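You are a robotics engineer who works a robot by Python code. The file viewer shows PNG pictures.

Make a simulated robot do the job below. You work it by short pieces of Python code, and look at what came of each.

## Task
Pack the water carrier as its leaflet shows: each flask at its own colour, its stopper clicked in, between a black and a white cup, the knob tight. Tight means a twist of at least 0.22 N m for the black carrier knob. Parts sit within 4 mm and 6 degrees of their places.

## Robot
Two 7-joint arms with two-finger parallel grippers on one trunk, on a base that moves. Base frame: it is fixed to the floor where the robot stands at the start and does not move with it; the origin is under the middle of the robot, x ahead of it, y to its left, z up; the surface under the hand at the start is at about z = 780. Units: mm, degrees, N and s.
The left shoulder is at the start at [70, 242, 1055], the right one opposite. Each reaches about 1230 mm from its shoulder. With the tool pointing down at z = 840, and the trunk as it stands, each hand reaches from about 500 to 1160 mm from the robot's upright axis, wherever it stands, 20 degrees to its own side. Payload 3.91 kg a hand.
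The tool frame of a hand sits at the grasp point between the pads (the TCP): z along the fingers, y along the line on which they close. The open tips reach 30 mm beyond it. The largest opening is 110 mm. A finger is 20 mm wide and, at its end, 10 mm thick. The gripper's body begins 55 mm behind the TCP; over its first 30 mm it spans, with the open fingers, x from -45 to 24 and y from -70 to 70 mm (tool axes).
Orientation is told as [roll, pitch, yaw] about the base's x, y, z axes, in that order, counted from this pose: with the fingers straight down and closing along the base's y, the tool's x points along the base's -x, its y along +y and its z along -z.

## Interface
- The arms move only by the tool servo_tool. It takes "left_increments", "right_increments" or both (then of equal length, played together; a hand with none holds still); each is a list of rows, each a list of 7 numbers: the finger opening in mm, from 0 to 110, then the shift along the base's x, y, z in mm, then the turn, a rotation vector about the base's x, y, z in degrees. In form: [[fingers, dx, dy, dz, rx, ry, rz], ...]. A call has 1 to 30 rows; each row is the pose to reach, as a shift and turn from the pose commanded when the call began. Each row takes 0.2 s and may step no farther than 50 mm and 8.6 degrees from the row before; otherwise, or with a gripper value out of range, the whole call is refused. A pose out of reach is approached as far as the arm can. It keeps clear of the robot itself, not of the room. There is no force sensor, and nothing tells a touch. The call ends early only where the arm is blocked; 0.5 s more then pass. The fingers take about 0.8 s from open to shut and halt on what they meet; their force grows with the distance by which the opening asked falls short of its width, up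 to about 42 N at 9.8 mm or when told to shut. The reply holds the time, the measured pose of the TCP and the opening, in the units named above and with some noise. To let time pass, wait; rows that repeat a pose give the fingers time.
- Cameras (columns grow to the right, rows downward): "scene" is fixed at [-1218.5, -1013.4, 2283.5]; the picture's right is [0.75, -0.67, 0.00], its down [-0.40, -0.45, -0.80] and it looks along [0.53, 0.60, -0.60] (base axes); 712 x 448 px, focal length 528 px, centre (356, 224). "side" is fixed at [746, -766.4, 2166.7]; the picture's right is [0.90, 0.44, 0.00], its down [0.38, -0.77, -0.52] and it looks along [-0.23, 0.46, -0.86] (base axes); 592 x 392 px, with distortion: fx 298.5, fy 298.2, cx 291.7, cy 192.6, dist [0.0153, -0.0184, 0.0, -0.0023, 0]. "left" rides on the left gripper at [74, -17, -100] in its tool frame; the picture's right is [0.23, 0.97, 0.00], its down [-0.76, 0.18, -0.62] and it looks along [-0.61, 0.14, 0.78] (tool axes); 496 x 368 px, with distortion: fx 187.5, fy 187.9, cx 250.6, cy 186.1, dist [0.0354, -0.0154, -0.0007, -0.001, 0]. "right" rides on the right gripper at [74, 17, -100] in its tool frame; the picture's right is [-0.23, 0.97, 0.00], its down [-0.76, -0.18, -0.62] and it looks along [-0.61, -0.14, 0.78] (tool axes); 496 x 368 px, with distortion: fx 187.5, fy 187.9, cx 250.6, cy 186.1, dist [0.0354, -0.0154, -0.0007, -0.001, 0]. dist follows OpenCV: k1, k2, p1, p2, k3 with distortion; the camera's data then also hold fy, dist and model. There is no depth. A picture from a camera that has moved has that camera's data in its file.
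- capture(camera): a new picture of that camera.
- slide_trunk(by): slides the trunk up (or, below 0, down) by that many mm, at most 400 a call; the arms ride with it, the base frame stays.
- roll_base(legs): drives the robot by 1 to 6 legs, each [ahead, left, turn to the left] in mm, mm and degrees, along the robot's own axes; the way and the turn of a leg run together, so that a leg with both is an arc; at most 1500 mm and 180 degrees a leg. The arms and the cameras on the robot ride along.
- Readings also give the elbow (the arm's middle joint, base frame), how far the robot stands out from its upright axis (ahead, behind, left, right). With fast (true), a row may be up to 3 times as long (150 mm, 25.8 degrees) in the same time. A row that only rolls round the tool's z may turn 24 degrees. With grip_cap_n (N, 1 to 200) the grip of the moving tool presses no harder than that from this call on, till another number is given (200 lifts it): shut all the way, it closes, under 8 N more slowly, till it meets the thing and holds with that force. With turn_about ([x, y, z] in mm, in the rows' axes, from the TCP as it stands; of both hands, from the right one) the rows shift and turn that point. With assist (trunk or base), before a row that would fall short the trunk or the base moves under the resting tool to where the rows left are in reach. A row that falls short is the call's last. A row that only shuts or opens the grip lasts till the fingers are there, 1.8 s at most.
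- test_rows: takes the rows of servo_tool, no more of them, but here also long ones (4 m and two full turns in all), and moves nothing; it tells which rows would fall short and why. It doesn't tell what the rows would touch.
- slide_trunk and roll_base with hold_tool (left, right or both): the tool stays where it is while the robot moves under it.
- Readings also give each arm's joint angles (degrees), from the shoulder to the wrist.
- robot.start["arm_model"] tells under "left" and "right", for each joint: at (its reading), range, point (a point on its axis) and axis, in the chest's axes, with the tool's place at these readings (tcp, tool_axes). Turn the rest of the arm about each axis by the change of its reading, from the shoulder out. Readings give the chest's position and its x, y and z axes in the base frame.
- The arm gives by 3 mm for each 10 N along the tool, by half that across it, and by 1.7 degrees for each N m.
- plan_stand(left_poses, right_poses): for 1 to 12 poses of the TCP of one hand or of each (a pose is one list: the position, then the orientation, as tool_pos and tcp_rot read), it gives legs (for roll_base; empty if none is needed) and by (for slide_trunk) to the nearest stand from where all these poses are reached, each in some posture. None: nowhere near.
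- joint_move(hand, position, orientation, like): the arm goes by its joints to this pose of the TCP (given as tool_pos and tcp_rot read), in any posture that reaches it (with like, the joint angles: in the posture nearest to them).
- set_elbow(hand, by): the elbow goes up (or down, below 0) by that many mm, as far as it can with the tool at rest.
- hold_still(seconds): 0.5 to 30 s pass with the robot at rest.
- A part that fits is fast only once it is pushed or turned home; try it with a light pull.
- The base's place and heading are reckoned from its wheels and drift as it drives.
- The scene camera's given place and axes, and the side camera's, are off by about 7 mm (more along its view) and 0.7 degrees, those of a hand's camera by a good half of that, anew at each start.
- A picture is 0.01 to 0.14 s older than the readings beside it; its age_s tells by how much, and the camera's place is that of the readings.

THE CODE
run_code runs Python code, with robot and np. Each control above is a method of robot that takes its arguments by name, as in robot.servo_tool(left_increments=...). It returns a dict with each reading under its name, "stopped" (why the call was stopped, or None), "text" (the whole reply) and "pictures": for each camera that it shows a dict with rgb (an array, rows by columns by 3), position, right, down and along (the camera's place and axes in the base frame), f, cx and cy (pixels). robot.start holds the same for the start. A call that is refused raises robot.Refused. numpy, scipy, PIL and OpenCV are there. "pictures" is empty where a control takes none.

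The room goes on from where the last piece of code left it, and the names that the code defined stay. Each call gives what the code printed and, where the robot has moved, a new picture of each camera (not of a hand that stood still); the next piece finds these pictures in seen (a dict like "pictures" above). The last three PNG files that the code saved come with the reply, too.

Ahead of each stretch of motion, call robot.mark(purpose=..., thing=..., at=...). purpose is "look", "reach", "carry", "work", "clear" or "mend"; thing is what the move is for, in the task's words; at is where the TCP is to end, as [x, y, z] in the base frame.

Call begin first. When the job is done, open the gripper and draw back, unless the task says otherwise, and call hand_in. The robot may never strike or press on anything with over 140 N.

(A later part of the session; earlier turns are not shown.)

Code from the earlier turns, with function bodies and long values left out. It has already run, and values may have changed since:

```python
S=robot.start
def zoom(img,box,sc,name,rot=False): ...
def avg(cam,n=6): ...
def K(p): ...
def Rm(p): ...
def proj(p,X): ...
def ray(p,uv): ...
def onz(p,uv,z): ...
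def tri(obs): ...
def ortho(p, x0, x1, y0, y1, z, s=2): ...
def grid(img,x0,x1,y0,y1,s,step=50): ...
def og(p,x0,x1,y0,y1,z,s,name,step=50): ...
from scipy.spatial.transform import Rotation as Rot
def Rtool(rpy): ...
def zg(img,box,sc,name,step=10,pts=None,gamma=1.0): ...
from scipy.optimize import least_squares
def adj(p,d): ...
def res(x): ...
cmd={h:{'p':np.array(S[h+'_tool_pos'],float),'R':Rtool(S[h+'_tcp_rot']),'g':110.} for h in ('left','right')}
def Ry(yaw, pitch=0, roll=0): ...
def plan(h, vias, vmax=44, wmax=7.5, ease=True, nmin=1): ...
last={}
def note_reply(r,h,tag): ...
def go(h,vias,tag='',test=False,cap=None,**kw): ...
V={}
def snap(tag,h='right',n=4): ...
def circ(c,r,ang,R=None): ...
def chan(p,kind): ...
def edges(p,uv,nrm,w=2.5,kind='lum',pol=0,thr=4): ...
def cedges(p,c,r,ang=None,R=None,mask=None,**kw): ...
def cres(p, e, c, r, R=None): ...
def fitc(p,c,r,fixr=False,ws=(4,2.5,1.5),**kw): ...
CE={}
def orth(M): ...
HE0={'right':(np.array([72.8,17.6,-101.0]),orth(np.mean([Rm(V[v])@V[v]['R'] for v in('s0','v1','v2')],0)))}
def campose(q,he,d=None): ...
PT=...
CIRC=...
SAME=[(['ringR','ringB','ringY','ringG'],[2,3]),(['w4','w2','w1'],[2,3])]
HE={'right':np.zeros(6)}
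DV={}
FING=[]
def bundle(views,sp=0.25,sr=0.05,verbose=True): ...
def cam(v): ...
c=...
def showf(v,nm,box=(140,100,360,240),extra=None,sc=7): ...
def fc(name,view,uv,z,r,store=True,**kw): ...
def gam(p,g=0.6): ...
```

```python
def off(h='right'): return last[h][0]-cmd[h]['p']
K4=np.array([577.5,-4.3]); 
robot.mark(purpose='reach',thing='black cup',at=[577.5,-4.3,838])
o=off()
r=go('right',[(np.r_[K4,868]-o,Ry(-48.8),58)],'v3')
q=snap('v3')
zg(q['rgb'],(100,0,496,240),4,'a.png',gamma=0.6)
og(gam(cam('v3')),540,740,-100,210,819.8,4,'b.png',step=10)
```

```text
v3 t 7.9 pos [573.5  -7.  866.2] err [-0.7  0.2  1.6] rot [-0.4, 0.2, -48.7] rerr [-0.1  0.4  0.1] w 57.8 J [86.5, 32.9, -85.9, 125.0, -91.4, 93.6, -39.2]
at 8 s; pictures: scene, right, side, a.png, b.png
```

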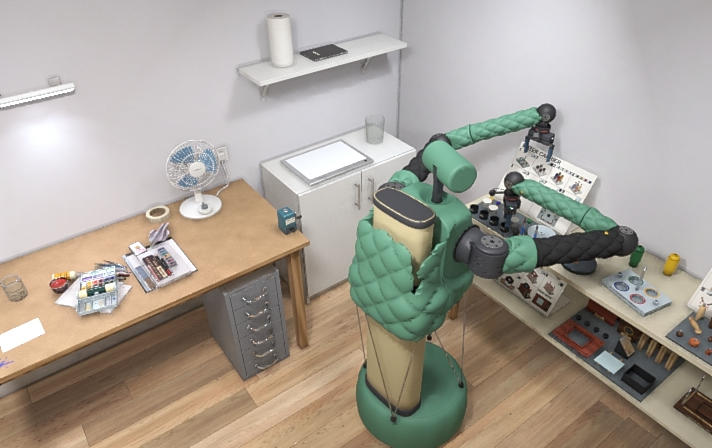

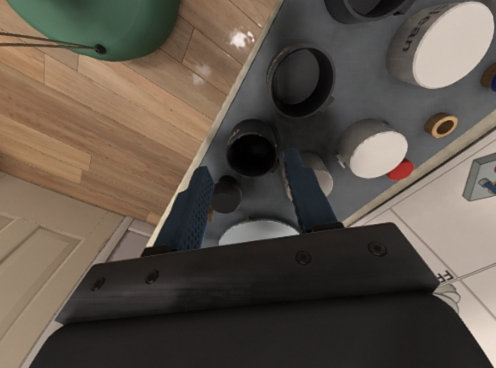

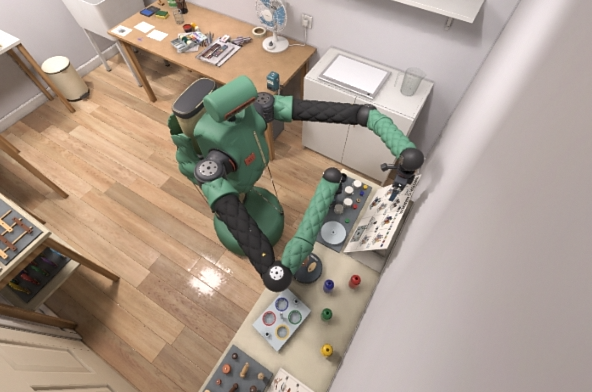

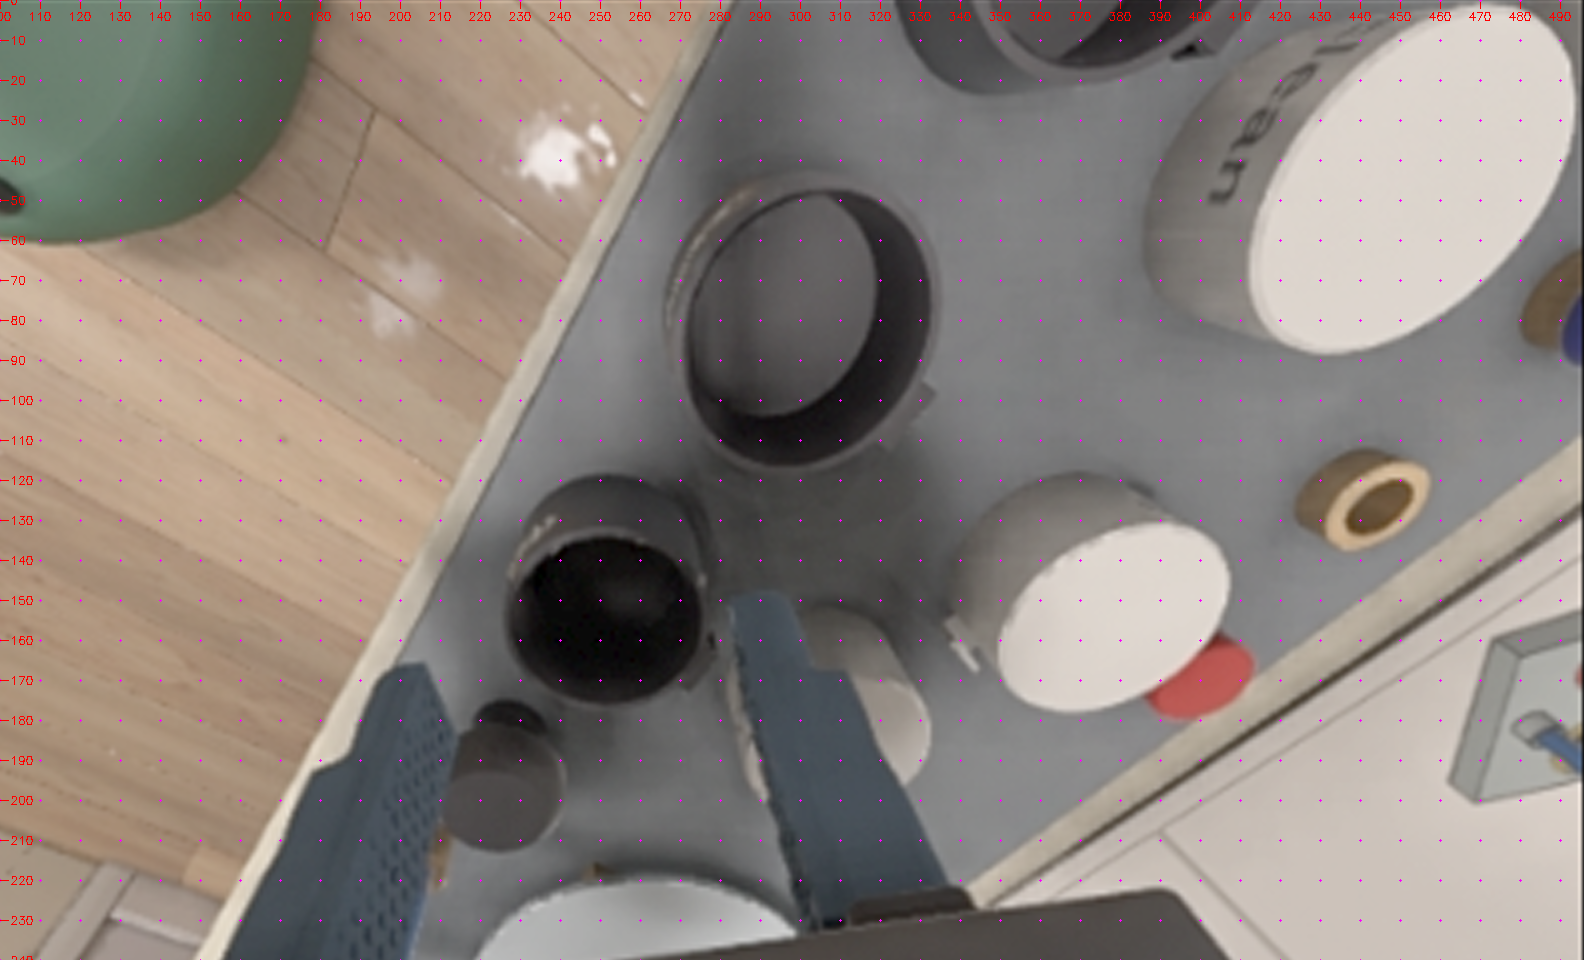

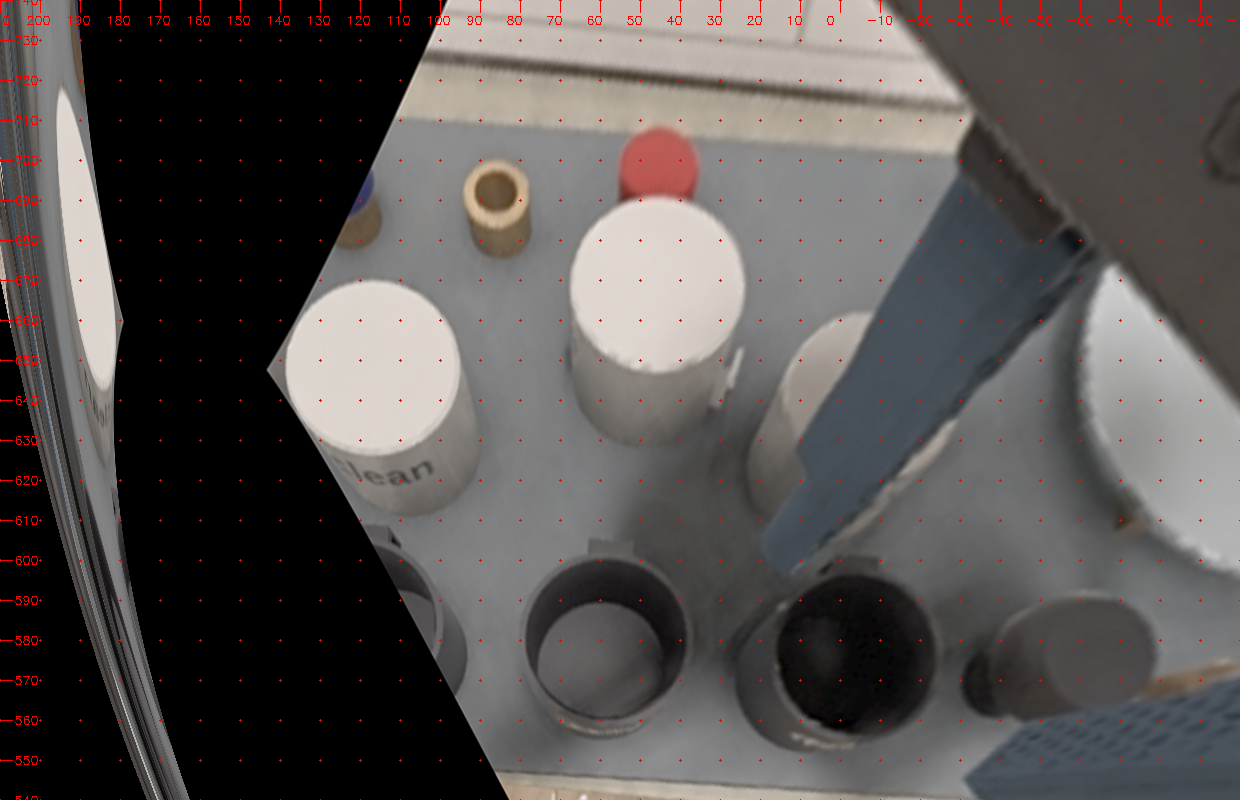

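```python
fc('w2','v3',(453,44),819.8,21.9,pol=-1)
fc('w3','v3',(378.5,154),819.8,21.9,pol=-1)
fc('k3','v3',(302,82),819.8,20.2,pol=1,ws=(2.5,1.5,1.2)); fc('k3','v2',(287.5,101),819.8,20.2,pol=1,ws=(2,1.5,1.2))
fc('k4','v3',(252,155),819.8,20.2,pol=1,ws=(2.5,1.5,1.2)); fc('k4','v2',(240.3,128),819.8,20.2,pol=1,ws=(2,1.5,1.2))
fc('k2','v2',(345,67),819.8,20.2,pol=1,ws=(2.5,1.5,1.2)); fc('k1','v2',(414,26),819.8,20.2,pol=1,ws=(3,1.5,1.2))
fc('hold','v3',(444.7,126.3),797,5.5,pol=1,ws=(2,1.5)); fc('hold','v2',(342,165),797,5.5,pol=1,ws=(2,1.5))
CIRC.update(w3=[669,45,819.8,21.9],k3=[581,58,819.8,20.2],k4=[577,-4.3,819.8,20.2],k2=[585,121,819.8,20.2],k1=[589,184,819.8,20.2],hold=[715,85,797,5.5])
SAME[:]=[(['ringR','ringB','ringY','ringG'],[2,3]),(['w4','w2','w1','w3'],[2,3]),(['k3','k4','k2','k1'],[2,3])]
FING+= [('v3',(206.2,165.7),1,-1),('v3',(214.3,183),-1,-1),('v3',(282.3,150),1,1)]
bundle(['s0','v1','v2','v3'])
for v,nm in(('v2','a'),('v3','b')):
    zg(V[v]['rgb'],(150,0,496,240),4.5,nm+'.png',step=50,gamma=0.6,pts=np.vstack([e for (n,w),e in CE.items() if w==v]))
```

```text
w2 v3 [648.07 116.9  819.8 ] 21.78 53 0.1
w3 v3 [668.88  45.72 819.8 ] 21.74 59 0.13
k3 v3 [580.24  58.61 819.8 ] 20.19 60 0.11
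k3 v2 [581.36  58.6  819.8 ] 20.12 56 0.2
k4 v3 [576.49  -4.   819.8 ] 20.02 49 0.23
k4 v2 [577.54  -4.53 819.8 ] 20.16 59 0.24
k2 v2 [585.7  121.56 819.8 ] 20.12 59 0.25
k1 v2 [589.59 185.18 819.8 ] 20.84 43 0.25
hold v3 [716.68  89.6  797.  ] 6.21 60 0.08
hold v2 [717.77  89.14 797.  ] 5.81 60 0.05
cost 57.1 n 783 he [ 3.82  4.51  5.12 -0.11  0.69  0.13] sd [0.9  0.39 1.23 0.11 0.15 0.1 ] cam [ 76.62  22.11 -95.88] fg [9.32 0.82]
s0 [-0.03 -0.01  0.01 -0.    0.01  0.02]
v1 [ 0.12 -0.01 -0.03  0.01 -0.02 -0.04]
v2 [-0.38  0.16 -0.07  0.01  0.02  0.04]
v3 [ 0.15 -0.13  0.1  -0.01 -0.01 -0.05]
ringR [ 567.08 -629.61  804.47   28.8 ] [1.02 0.83 1.61 0.11]
ringB [ 589.32 -555.01  804.47   28.74] [0.95 0.68 1.61 0.12]
ringY [ 641.54 -651.74  804.47   28.89] [1.08 0.9  1.61 0.14]
ringG [ 663.57 -577.12  804.47   28.81] [1.03 0.73 1.61 0.13]
plate [ 664.62 -140.58  801.68   61.99] [0.67 0.69 1.37 0.18]
w4 [640.88  -7.9  819.95  21.91] [0.65 0.69 1.45 0.09]
w2 [648.92 117.68 819.95  21.93] [0.67 0.71 1.45 0.09]
w1 [676.07 174.63 819.95  21.91] [0.73 0.82 1.45 0.1 ]
w3 [669.66  45.94 819.95  21.89] [0.7  0.67 1.45 0.1 ]
k3 [580.55  59.07 819.83  20.33] [0.61 0.66 1.71 0.17]
k4 [576.72  -4.19 819.81  20.24] [0.59 0.78 1.71 0.17]
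k2 [584.95 122.43 819.82  20.25] [0.67 0.82 1.71 0.16]
k1 [588.71 186.29 819.84  20.87] [0.73 1.14 1.71 0.18]
hold [715.15  89.68 799.44   6.08] [1.63 0.73 2.1  0.09]
bm [ 743.3 -403.3  882.7]
gm [ 778.6 -516.7  884.4]
ph [ 664.1 -140.4  805.3]
sockL [ 639.8 -519.2  820.1]
sockR [ 589.9 -687.3  820.2]
t_nr [ 530.8 -206.9  784.6]
at 8 s; pictures: a.png, b.png
```

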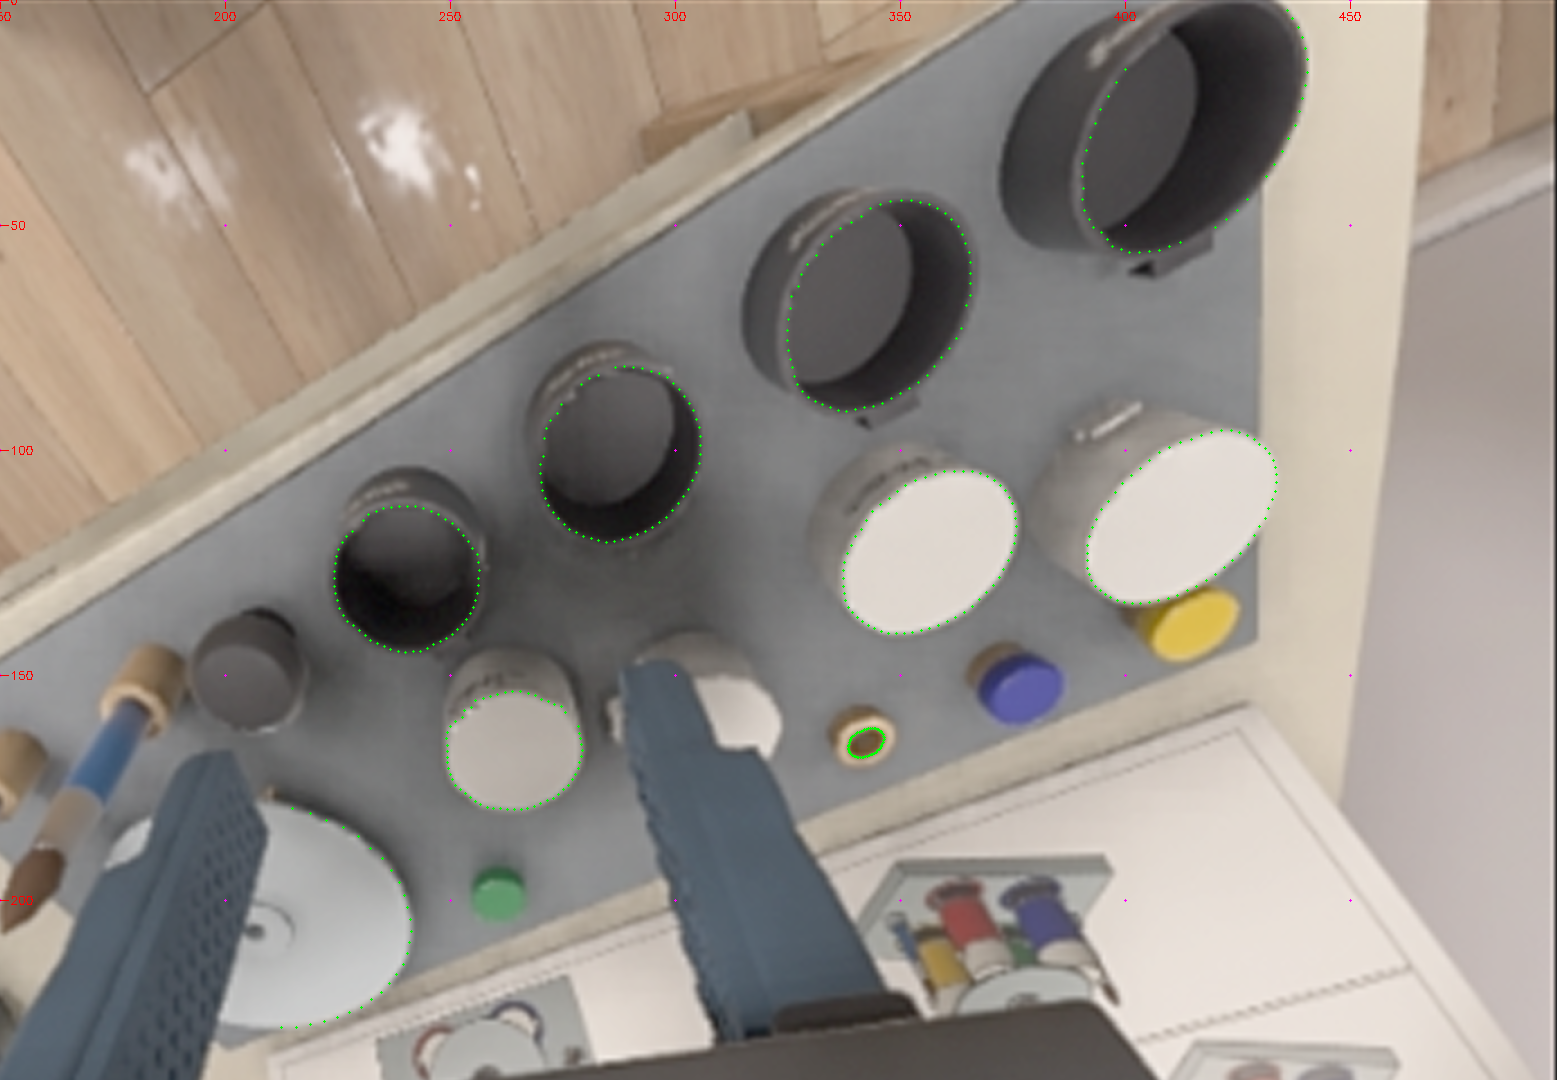

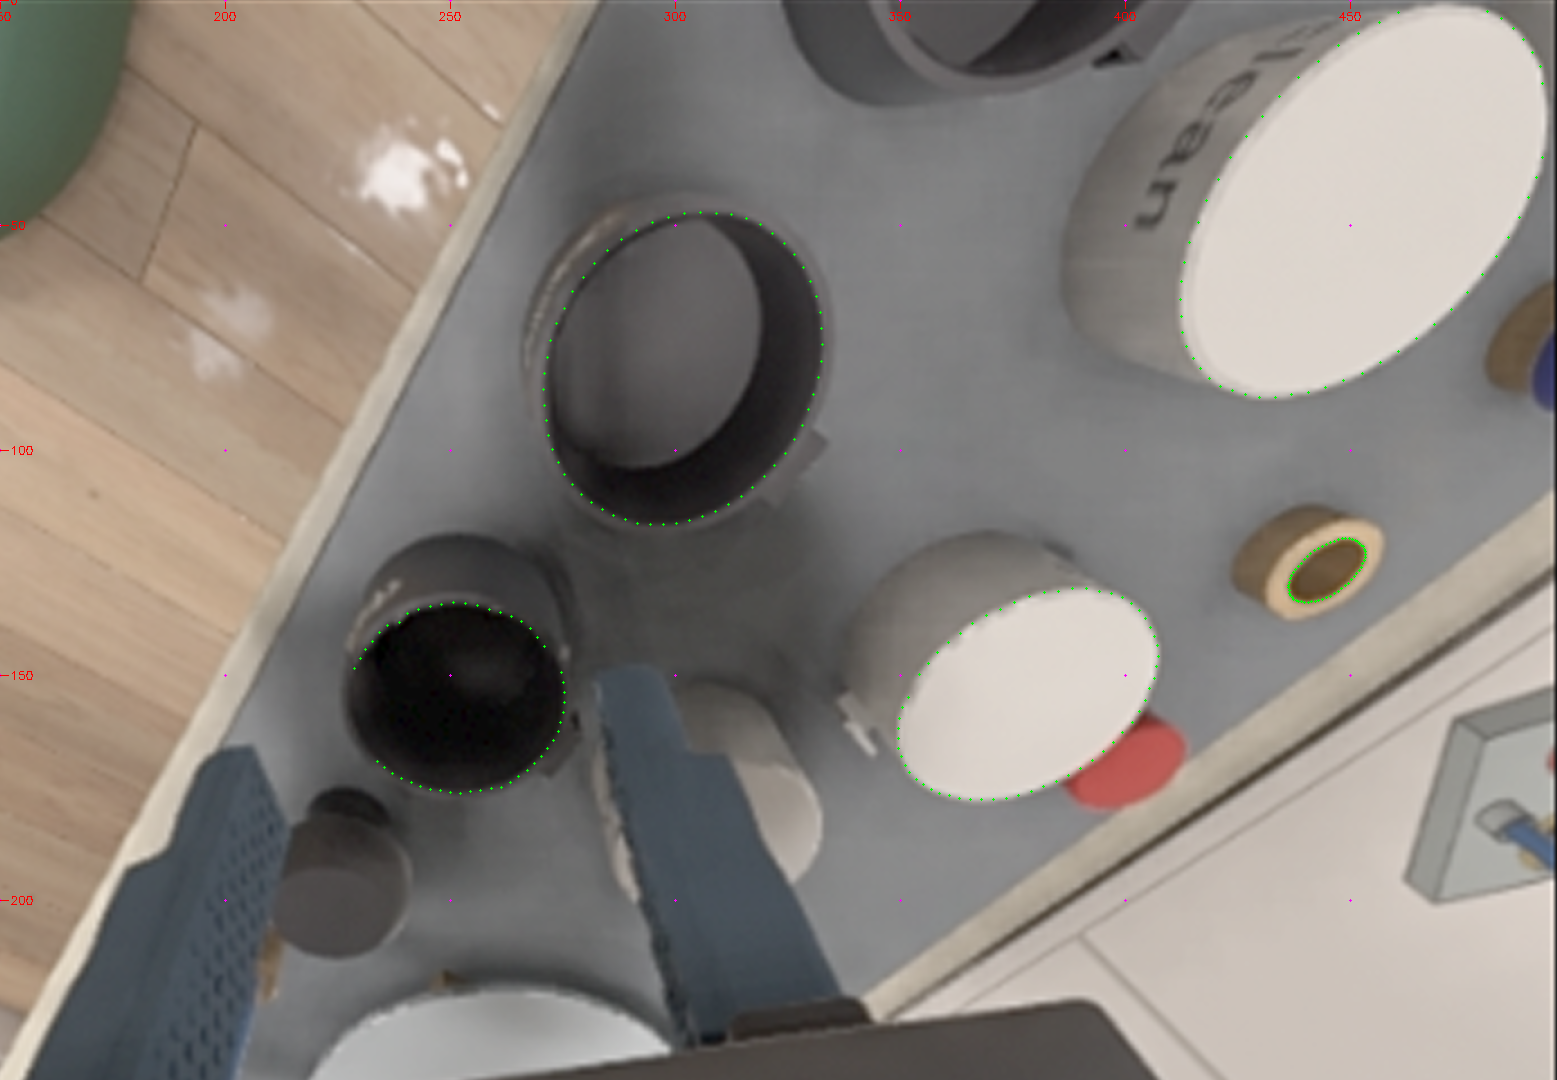

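```python
def grip(h,g,tag='',cap=None,n=1):
    a={h+'_increments':[[g,0,0,0,0,0,0]]*n}
    if cap is not None: a['grip_cap_n']=cap
    r=robot.servo_tool(**a); cmd[h]['g']=float(g); note_reply(r,h,tag); return r
o=off()
r=go('right',[(np.r_[576.7,-4.2,839]-o,Ry(-48.8),58)],'down')
r=grip('right',0,'grip',cap=25)
q=snap('v4')
def tool(q,X): return (np.array(X)-q['tcp'])@q['R']
c,rr,e=fc('k4h','v4',(576.7,-4.2,0),819.8,20.2,pol=1,ws=(3,2,1.2),store=False)
print('in tool',tool(q,c))
showf('v4','a',box=(170,90,340,240),extra=circ(c,rr,np.arange(0,360,10.)),sc=7)
```

```text
down t 9.8 pos [579.6  -2.2 852. ] err [ 2.2  2.2 14.6] rot [0.3, -0.2, -49.1] rerr [ 0.  -0.4 -0.3] w 57.8 J [87.9, 32.8, -89.9, 124.4, -93.0, 90.1, -39.3] STOP: stopped in row 2 (right hand): the arm was blocked; the commanded pose is now the measured one
clock: 9.8
left_tool_pos: [846.6, 57.8, 1078.0]
left_tcp_rot: [0.0, 0.1, 0.0]
left_gripper_width: 109.9
left_joint angles: [88.1, 24.1, -63.7, 85.7, 85.5, -115.1, 60.1]
left_elbow: [577.6, 430.9, 1067.5]
right_tool_pos: [579.6, -2.2, 852.0]
right_tcp_rot: [0.3, -0.2, -49.1]
right_gripper_width: 57.8
right_joint angles: [87.9, 32.8, -89.9, 124.4, -93.0, 90.1, -39.3]
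right_elbow: [545.0, -503.5, 1049.3]
right joints allow a turn about the tool's z of: [210.0, -130.0]
trunk travel left (down, up): [-511.0, 429.0]
robot x, y, heading: [-0.6, 2.1, -0.5]
stands out: [911.0, 270.0, 530.0, 579.0]
chest position: [11.9, 0.5, 1065.9]
chest axes: [[0.9999, 0.0, -0.0103], [0.0, 1.0, 0.0001], [0.0103, -0.0001, 0.9999]]
stopped in row 2 (right hand): the arm was blocked; the commanded pose is now the measured one
Traceback (most recent call last):
  File "code16", line 7, in <module>
    r=go('right',[(np.r_[576.7,-4.2,839]-o,Ry(-48.8),58)],'down')
  File "code7", line 55, in go
    print(r['text']); raise RuntimeError('stopped')
                      ^^^^^^^^^^^^^^^^^^^^^^^^^^^^^
RuntimeError: stopped
at 10 s; pictures: scene, right, side
```

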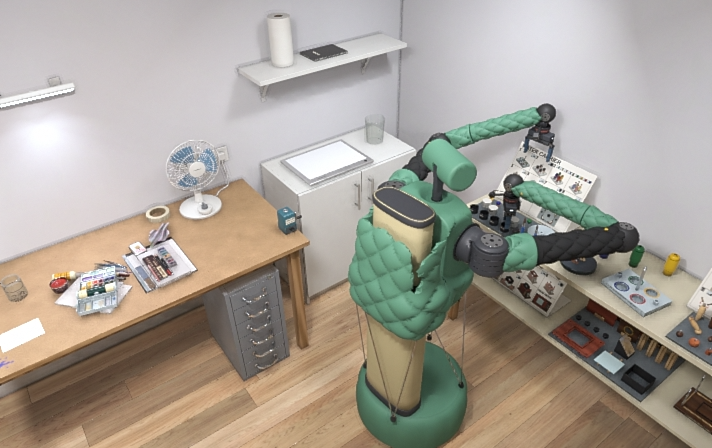

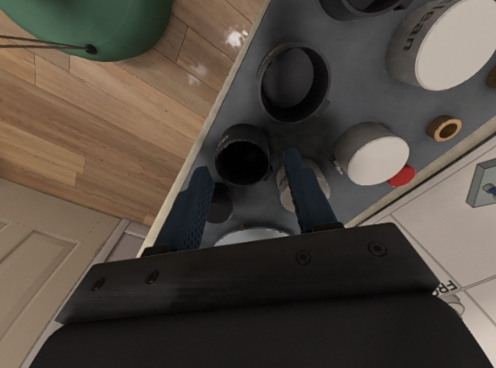

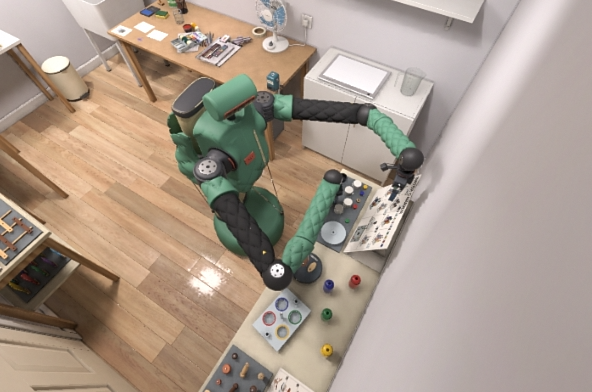

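```python
def sync(h='right'):
    cmd[h]['p']=last[h][0].copy(); cmd[h]['R']=last[h][1].copy()
sync()
q=snap('v4'); sc=avg('scene',6); sd=avg('side',6)
zg(sc['rgb'],(460,150,660,300),7,'a.png')
zg(sd['rgb'],(240,150,400,330),7,'b.png')
og(gam(cam('v4')),520,740,-130,150,819.8,4,'c.png',step=10)
print(q['position'],cam('v4')['position'])
for n,r_,pol in(('k4',20.2,1),('k3',20.2,1),('w3',21.9,-1),('w2',21.9,-1)):
    fc(n,'v4',CIRC[n][:3],819.8,r_,pol=pol,ws=(3,2,1.2)); print('   was',np.round(CIRC[n],1))
```

```text
[545.3  62.8 954.6] [545.54446783  70.10982898 947.72977072]
k4 v4 [576.28  -1.77 819.8 ] 20.12 49 0.22
   was [576.7  -4.2 819.8  20.2]
k3 v4 [580.25  61.2  819.8 ] 20.31 59 0.11
   was [580.6  59.1 819.8  20.3]
w3 v4 [669.19  48.04 819.8 ] 21.83 60 0.13
   was [669.7  45.9 819.9  21.9]
w2 v4 [648.46 119.59 819.8 ] 21.84 38 0.14
   was [648.9 117.7 820.   21.9]
at 10 s; pictures: a.png, b.png, c.png
```

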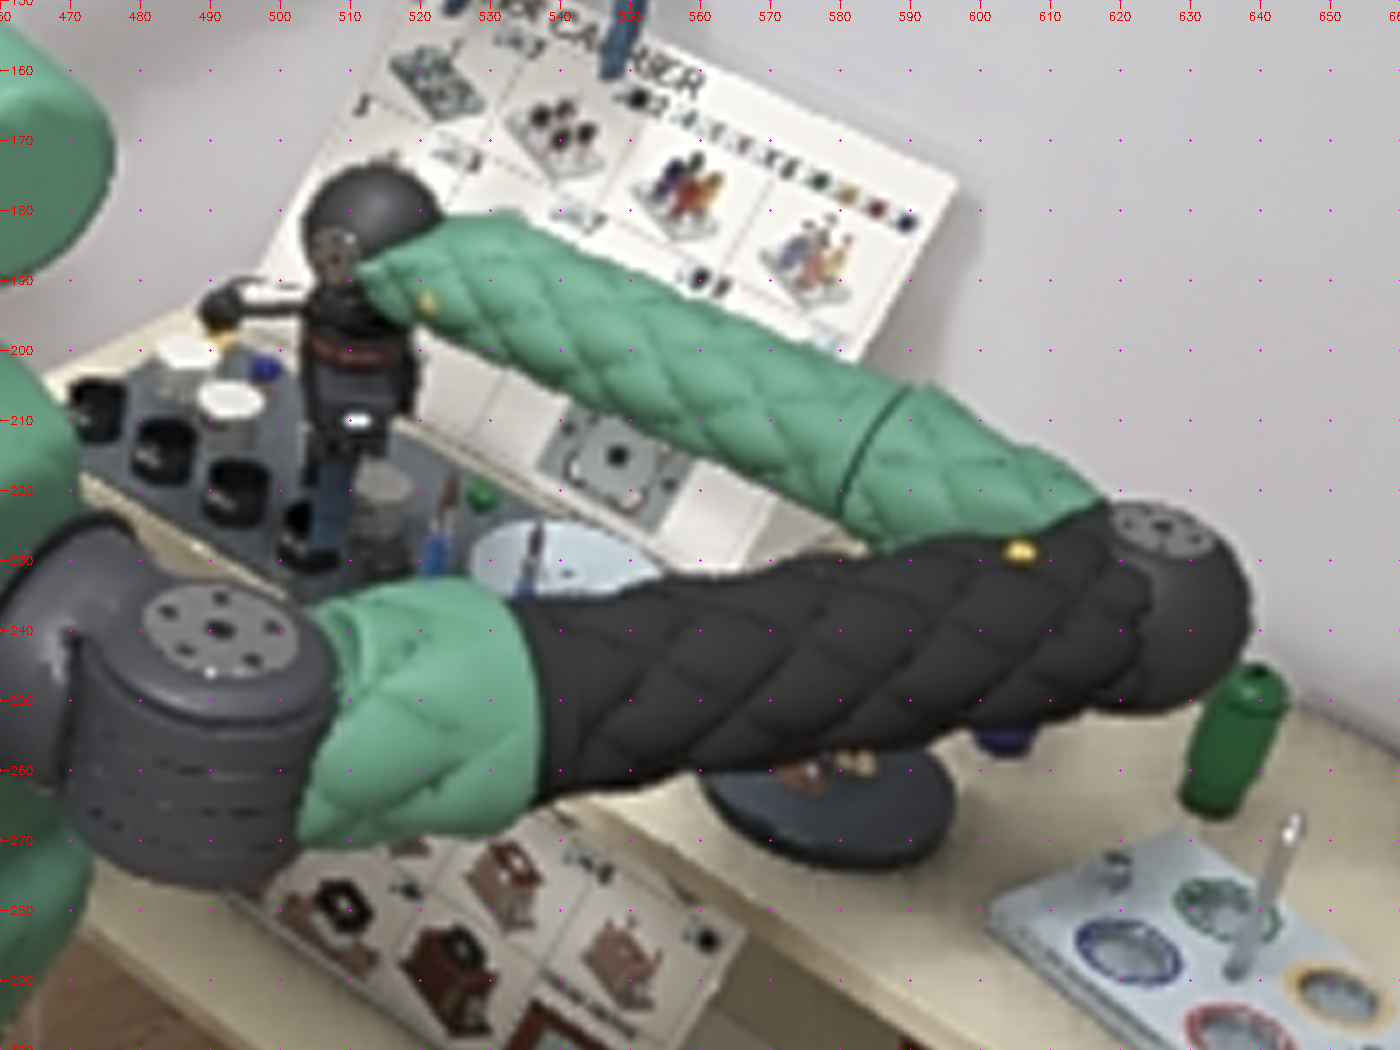

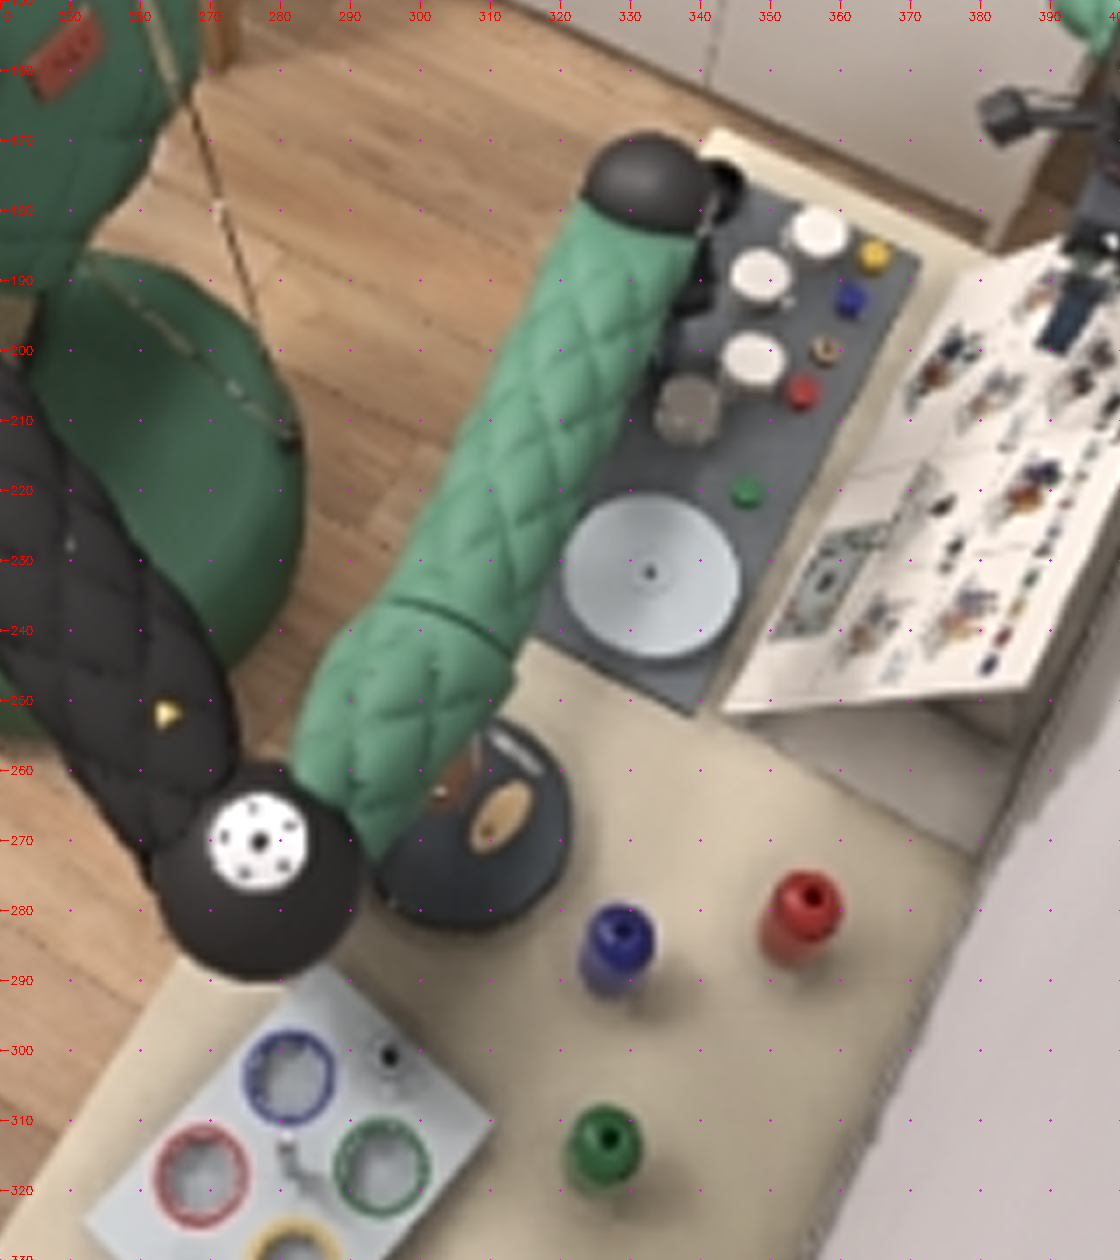

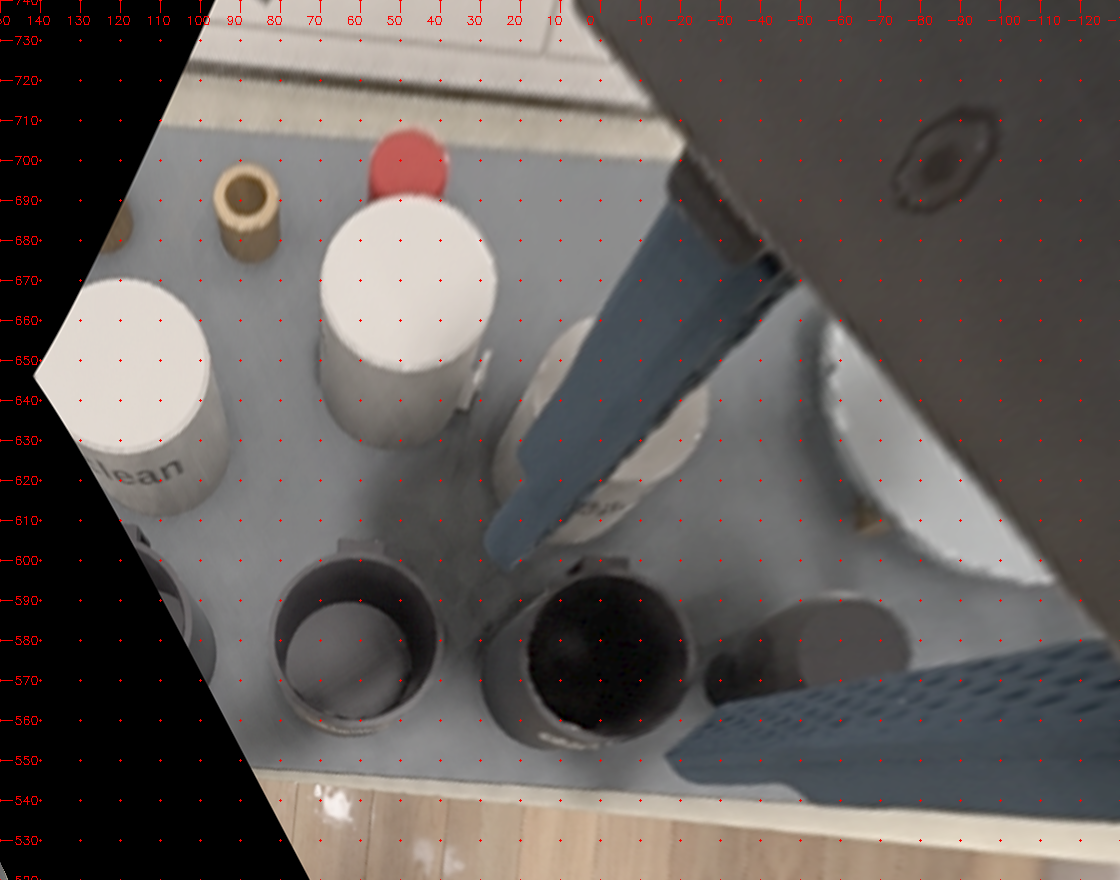

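```python
robot.mark(purpose='mend',thing='forearm clear of the rod',at=[579.6,-2.2,852])
r=robot.slide_trunk(by=190,hold_tool='right'); note_reply(r,'right','trunk'); print(r['text'])
last['left']=(np.array(r['left_tool_pos']),Rtool(r['left_tcp_rot']),r['left_gripper_width']); sync('left')
q=snap('v5')
for n,r_,pol in(('k4',20.2,1),('k3',20.2,1),('w3',21.9,-1),('w2',21.9,-1)):
    fc(n,'v5',CIRC[n][:3],819.8,r_,pol=pol,ws=(4,2,1.2)); print('   was',np.round(CIRC[n],1))
```

```text
trunk t 13.3 pos [580.   -4.5 851.2] err [ 0.4 -2.3 -0.8] rot [0.3, -0.1, -49.1] rerr [0.1 0.1 0. ] w 57.8 J [76.1, 31.8, -99.8, 119.4, -109.9, 81.2, -40.6]  
clock: 13.3
left_tool_pos: [847.8, 57.2, 1267.2]
left_tcp_rot: [0.0, 0.1, 0.0]
left_gripper_width: 109.9
left_joint angles: [87.9, 24.1, -63.5, 85.9, 85.4, -115.3, 60.3]
left_elbow: [576.7, 435.2, 1256.6]
right_tool_pos: [580.0, -4.5, 851.2]
right_tcp_rot: [0.3, -0.1, -49.1]
right_gripper_width: 57.8
right_joint angles: [76.1, 31.8, -99.8, 119.4, -109.9, 81.2, -40.6]
right_elbow: [533.5, -497.4, 1132.5]
trunk travel left (down, up): [-701.0, 239.0]
robot x, y, heading: [-0.5, 2.0, -0.5]
stands out: [912.0, 270.0, 530.0, 578.0]
chest position: [14.0, 0.1, 1257.6]
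chest axes: [[0.9999, 0.0, -0.0109], [0.0, 1.0, 0.0002], [0.0109, -0.0002, 0.9999]]
k4 v5 [576.19  -3.37 819.8 ] 20.1 48 0.16
   was [576.7  -4.2 819.8  20.2]
k3 v5 [580.26  59.51 819.8 ] 20.32 59 0.11
   was [580.6  59.1 819.8  20.3]
w3 v5 [669.06  46.38 819.8 ] 21.82 60 0.15
   was [669.7  45.9 819.9  21.9]
w2 v5 [648.53 117.88 819.8 ] 21.84 38 0.11
   was [648.9 117.7 820.   21.9]
at 13 s; pictures: scene, left, side
```

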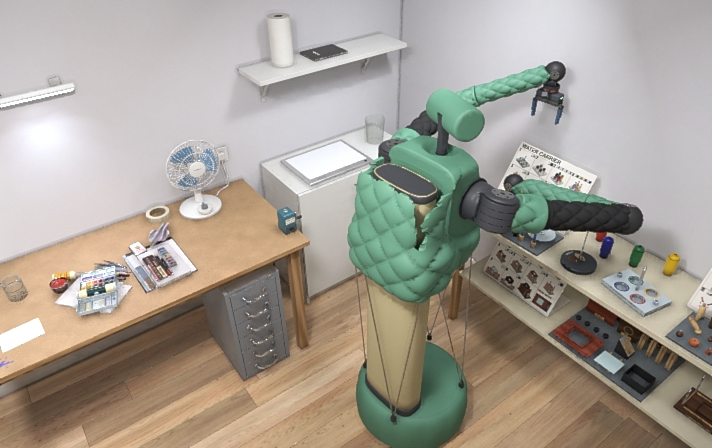

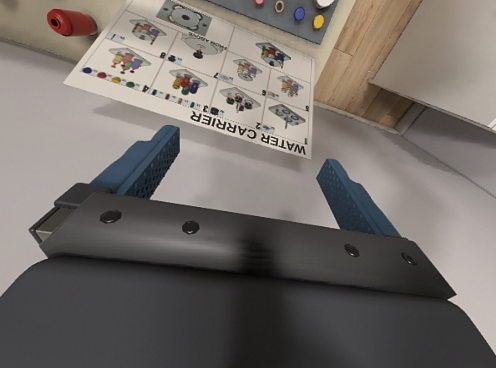

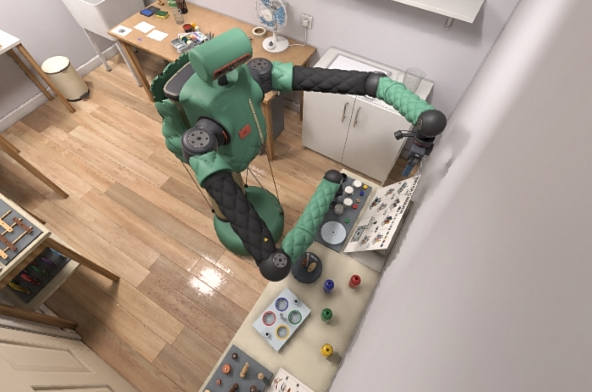

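```python
def fk(h,r):
    m=S['arm_model'][h]; J=np.array(r[h+'_joint angles'])-m['at']
    pts=np.array(m['point']+[m['tcp']],float); ax=np.array(m['axis'],float)
    for i in range(7):
        Rj=Rot.from_rotvec(np.radians(J[i])*ax[i]/np.linalg.norm(ax[i])).as_matrix()
        pts[i+1:]=(pts[i+1:]-pts[i])@Rj.T+pts[i]; ax[i+1:]=ax[i+1:]@Rj.T
    return pts@np.array(r['chest axes'])+np.array(r['chest position'])
ROD=np.array([617,-356,984.])
def segd(P,a,b):
    t=np.clip((P-a)@(b-a)/((b-a)@(b-a)),0,1); return np.linalg.norm(a+t*(b-a)-P)
def clr(h,r):
    p=fk(h,r); return round(min(segd(ROD,p[i],p[i+1]) for i in(2,3,4)))
old={'right_joint angles':[87.9, 32.8, -89.9, 124.4, -93.0, 90.1, -39.3],'chest position':[11.9,0.5,1065.9],'chest axes':np.eye(3)}
print(np.round(fk('right',old)),clr('right',old),clr('right',last['r']))
def note_reply(r,h,tag):
    last['r']=r
    pos=np.array(r[h+'_tool_pos']); R=Rtool(r[h+'_tcp_rot'])
    e=np.degrees(Rot.from_matrix(R@cmd[h]['R'].T).as_rotvec())
    print(tag,'t',r['clock'],'pos',pos,'err',np.round(pos-cmd[h]['p'],1),'rot',r[h+'_tcp_rot'],'rerr',np.round(e,1),'w',r[h+'_gripper_width'],'J',np.round(r[h+'_joint angles']).astype(int),'elb',np.round(r[h+'_elbow']).astype(int),'rod',clr(h,r),'chest',r['chest position'][2],'STOP:' if r['stopped'] else '',r['stopped'] or '')
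    for k in('left','right'): last[k]=(np.array(r[k+'_tool_pos']),Rtool(r[k+'_tcp_rot']),r[k+'_gripper_width'])
robot.mark(purpose='reach',thing='black cup',at=[576.5,-3.8,839])
r=go('right',[(np.r_[576.5,-3.8,839]-off()*[0.5,0.5,0],Ry(-48.8),58)],'down',vmax=12)
```

```text
[[ 7.200e+01 -1.520e+02  1.068e+03]
 [ 7.200e+01 -2.390e+02  1.068e+03]
 [ 2.080e+02 -3.260e+02  1.065e+03]
 [ 5.460e+02 -5.000e+02  1.056e+03]
 [ 5.790e+02 -3.400e+02  1.055e+03]
 [ 5.700e+02 -0.000e+00  1.054e+03]
 [ 5.710e+02 -0.000e+00  9.990e+02]
 [ 5.750e+02 -1.000e+00  8.650e+02]] 82 127
down t 14.4 pos [577.6  -5.5 838.7] err [ 1.3 -2.8 -0.3] rot [0.1, -0.1, -48.6] rerr [-0.  -0.1  0.2] w 57.8 J [  75   32 -100  119 -111   81  -41] elb [ 533 -496 1128] rod 119 chest 1257.6
at 14 s; pictures: scene, right, side
```

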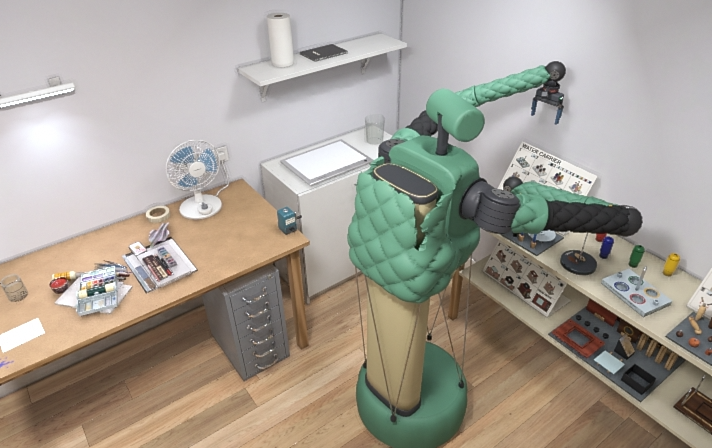

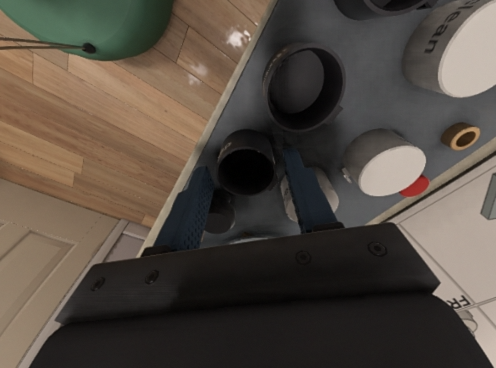

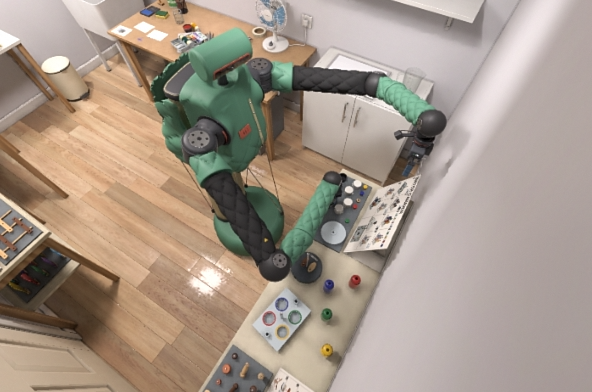

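```python
def grip(h,g,tag='',cap=None,n=1):
    a={h+'_increments':[[g,0,0,0,0,0,0]]*n}
    if cap is not None: a['grip_cap_n']=cap
    r=robot.servo_tool(**a); cmd[h]['g']=float(g); note_reply(r,h,tag); return r
def tool(q,X): return (np.array(X)-q['tcp'])@q['R']
r=grip('right',0,'grip',cap=25)
q=snap('v6')
c,rr,e=fc('k4h','v6',(576.7,-4.2,0),819.8,20.2,pol=1,ws=(3,2,1.2),store=False)
print('in tool',tool(q,c))
for n,r_,pol in(('k3',20.2,1),('w3',21.9,-1)):
    fc(n,'v6',CIRC[n][:3],819.8,r_,pol=pol,ws=(4,2,1.2)); print('   was',np.round(CIRC[n],1))
showf('v6','a',box=(170,90,340,240),extra=circ(c,rr,np.arange(0,360,10.)),sc=7)
```

```text
grip t 15.5 pos [577.2  -5.5 838.8] err [ 0.9 -2.8 -0.2] rot [0.3, 0.1, -48.6] rerr [ 0.3 -0.2  0.2] w 42.9 J [  75   32 -100  119 -111   81  -41] elb [ 532 -499 1128] rod 120 chest 1257.6  
k4h v6 [576.21  -4.15 819.8 ] 20.18 45 0.23
in tool [ 1.63646333  0.0475068  19.00339435]
k3 v6 [580.83  59.47 819.8 ] 20.35 59 0.11
   was [580.6  59.1 819.8  20.3]
w3 v6 [669.83  46.35 819.8 ] 21.89 60 0.15
   was [669.7  45.9 819.9  21.9]
at 16 s; pictures: scene, right, side, a.png
```

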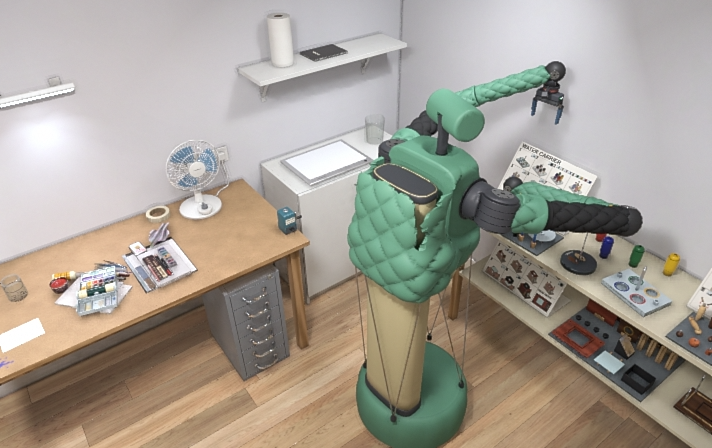

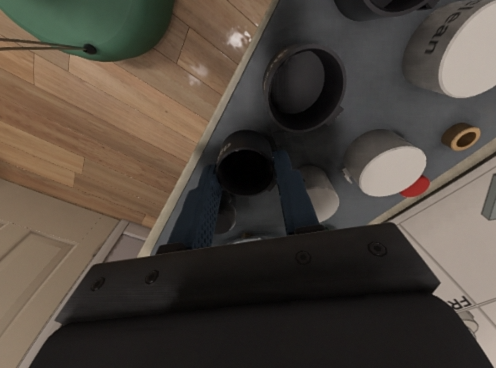

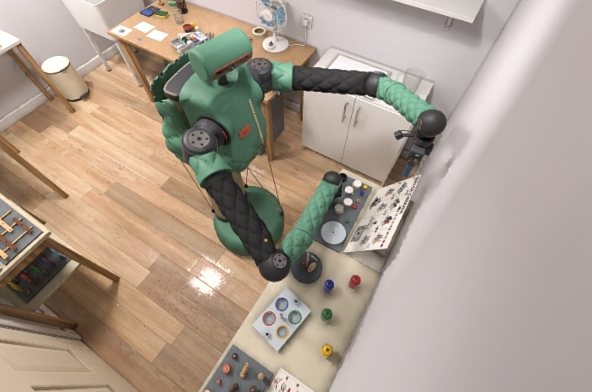

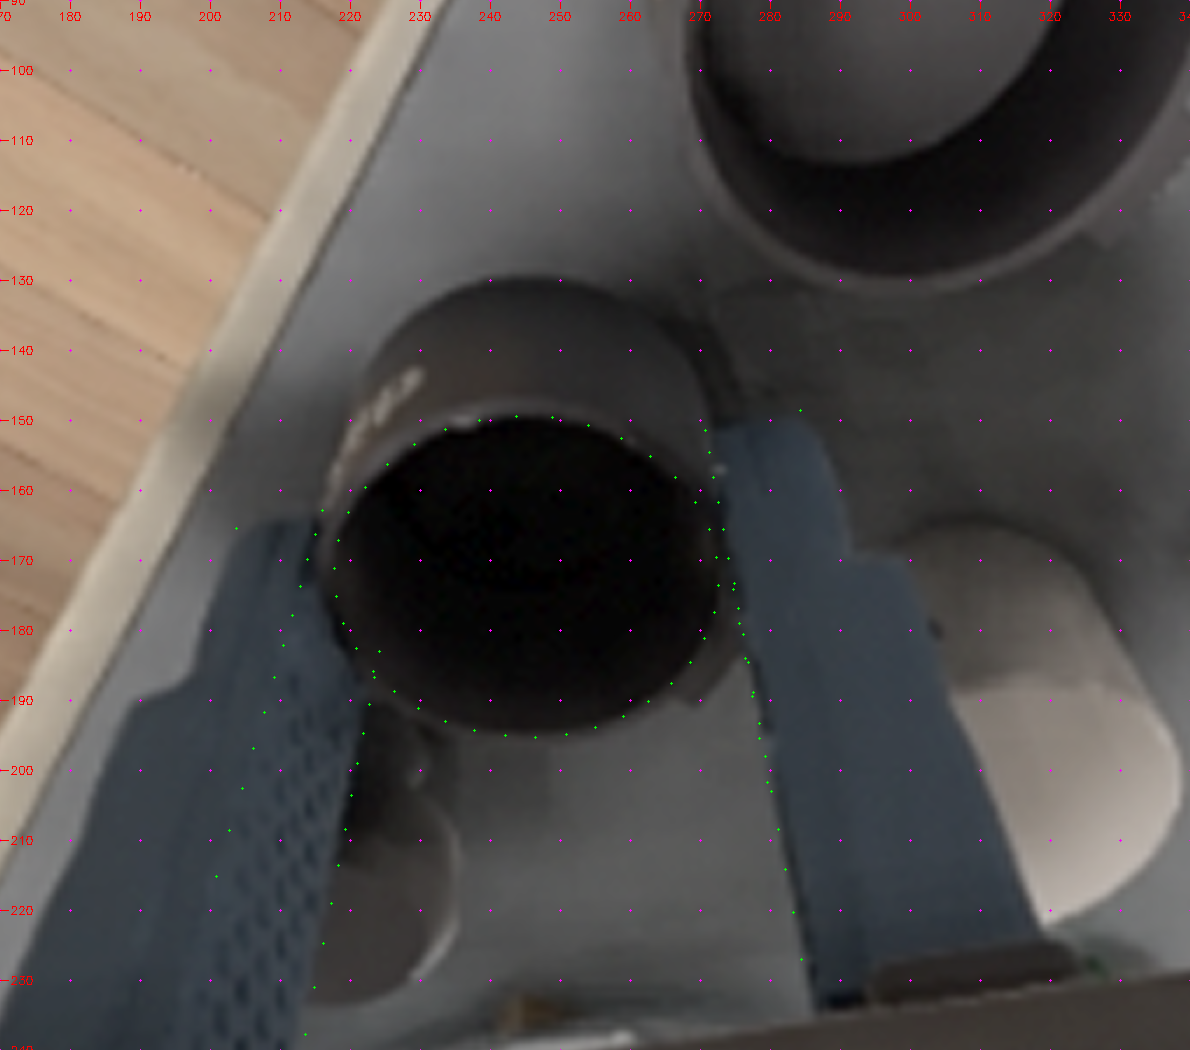

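```python
held=np.array([1.6,0.05,55.0])   # cup's bottom centre in the tool frame
WELL={k:CIRC['ring'+k][:3].copy() for k in 'RBYG'}
Rp=Ry(-61.5)
T=WELL['Y']+[0,0,9]-Rp@held
robot.mark(purpose='carry',thing='black cup',at=[float(T[0]),float(T[1]),841])
p0=cmd['right']['p']
vias=[(p0+[0,0,60],None),((572,-25,985),Ry(-50)),((575,-340,1060),Ry(-56)),((635,-630,1010),Rp),((T[0],T[1],935),Rp),(T,Rp)]
go('right',vias,test=True)
r=go('right',vias,'hoverY')
q=snap('v7')
for k in 'RBYG':
    try: fc('ring'+k,'v7',CIRC['ring'+k][:3],CIRC['ring'+k][2],28.8,kind='sat',pol=-1,ws=(4,2,1.5),thr=6); print('   was',np.round(CIRC['ring'+k],1))
    except Exception as ex: print(ex)
zg(q['rgb'],(100,0,400,240),5,'a.png',gamma=0.7,pts=np.vstack([e for (n,w),e in CE.items() if w=='v7']))
```

```text
24 every row is in reach
hoverY t 21.5 pos [ 643.2 -657.   870.6] err [ 0.9 -3.8  2.1] rot [0.1, 0.2, -61.4] rerr [0.2 0.  0.1] w 42.9 J [ 78  82 -97 101 -96  71 -99] elb [ 174 -777 1230] rod 311 chest 1256.3  
ringR v7 [ 568.83 -629.64  804.47] 28.63 49 0.08
   was [ 567.1 -629.6  804.5   28.8]
ringB v7 [ 591.19 -555.06  804.47] 28.8 20 0.07
   was [ 589.3 -555.   804.5   28.7]
ringY v7 [ 643.43 -651.83  804.47] 28.65 25 0.17
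   was [ 641.5 -651.7  804.5   28.9]
ringG v7 [ 665.68 -577.34  804.47] 28.58 52 0.12
   was [ 663.6 -577.1  804.5   28.8]
at 21 s; pictures: scene, right, side, a.png
```

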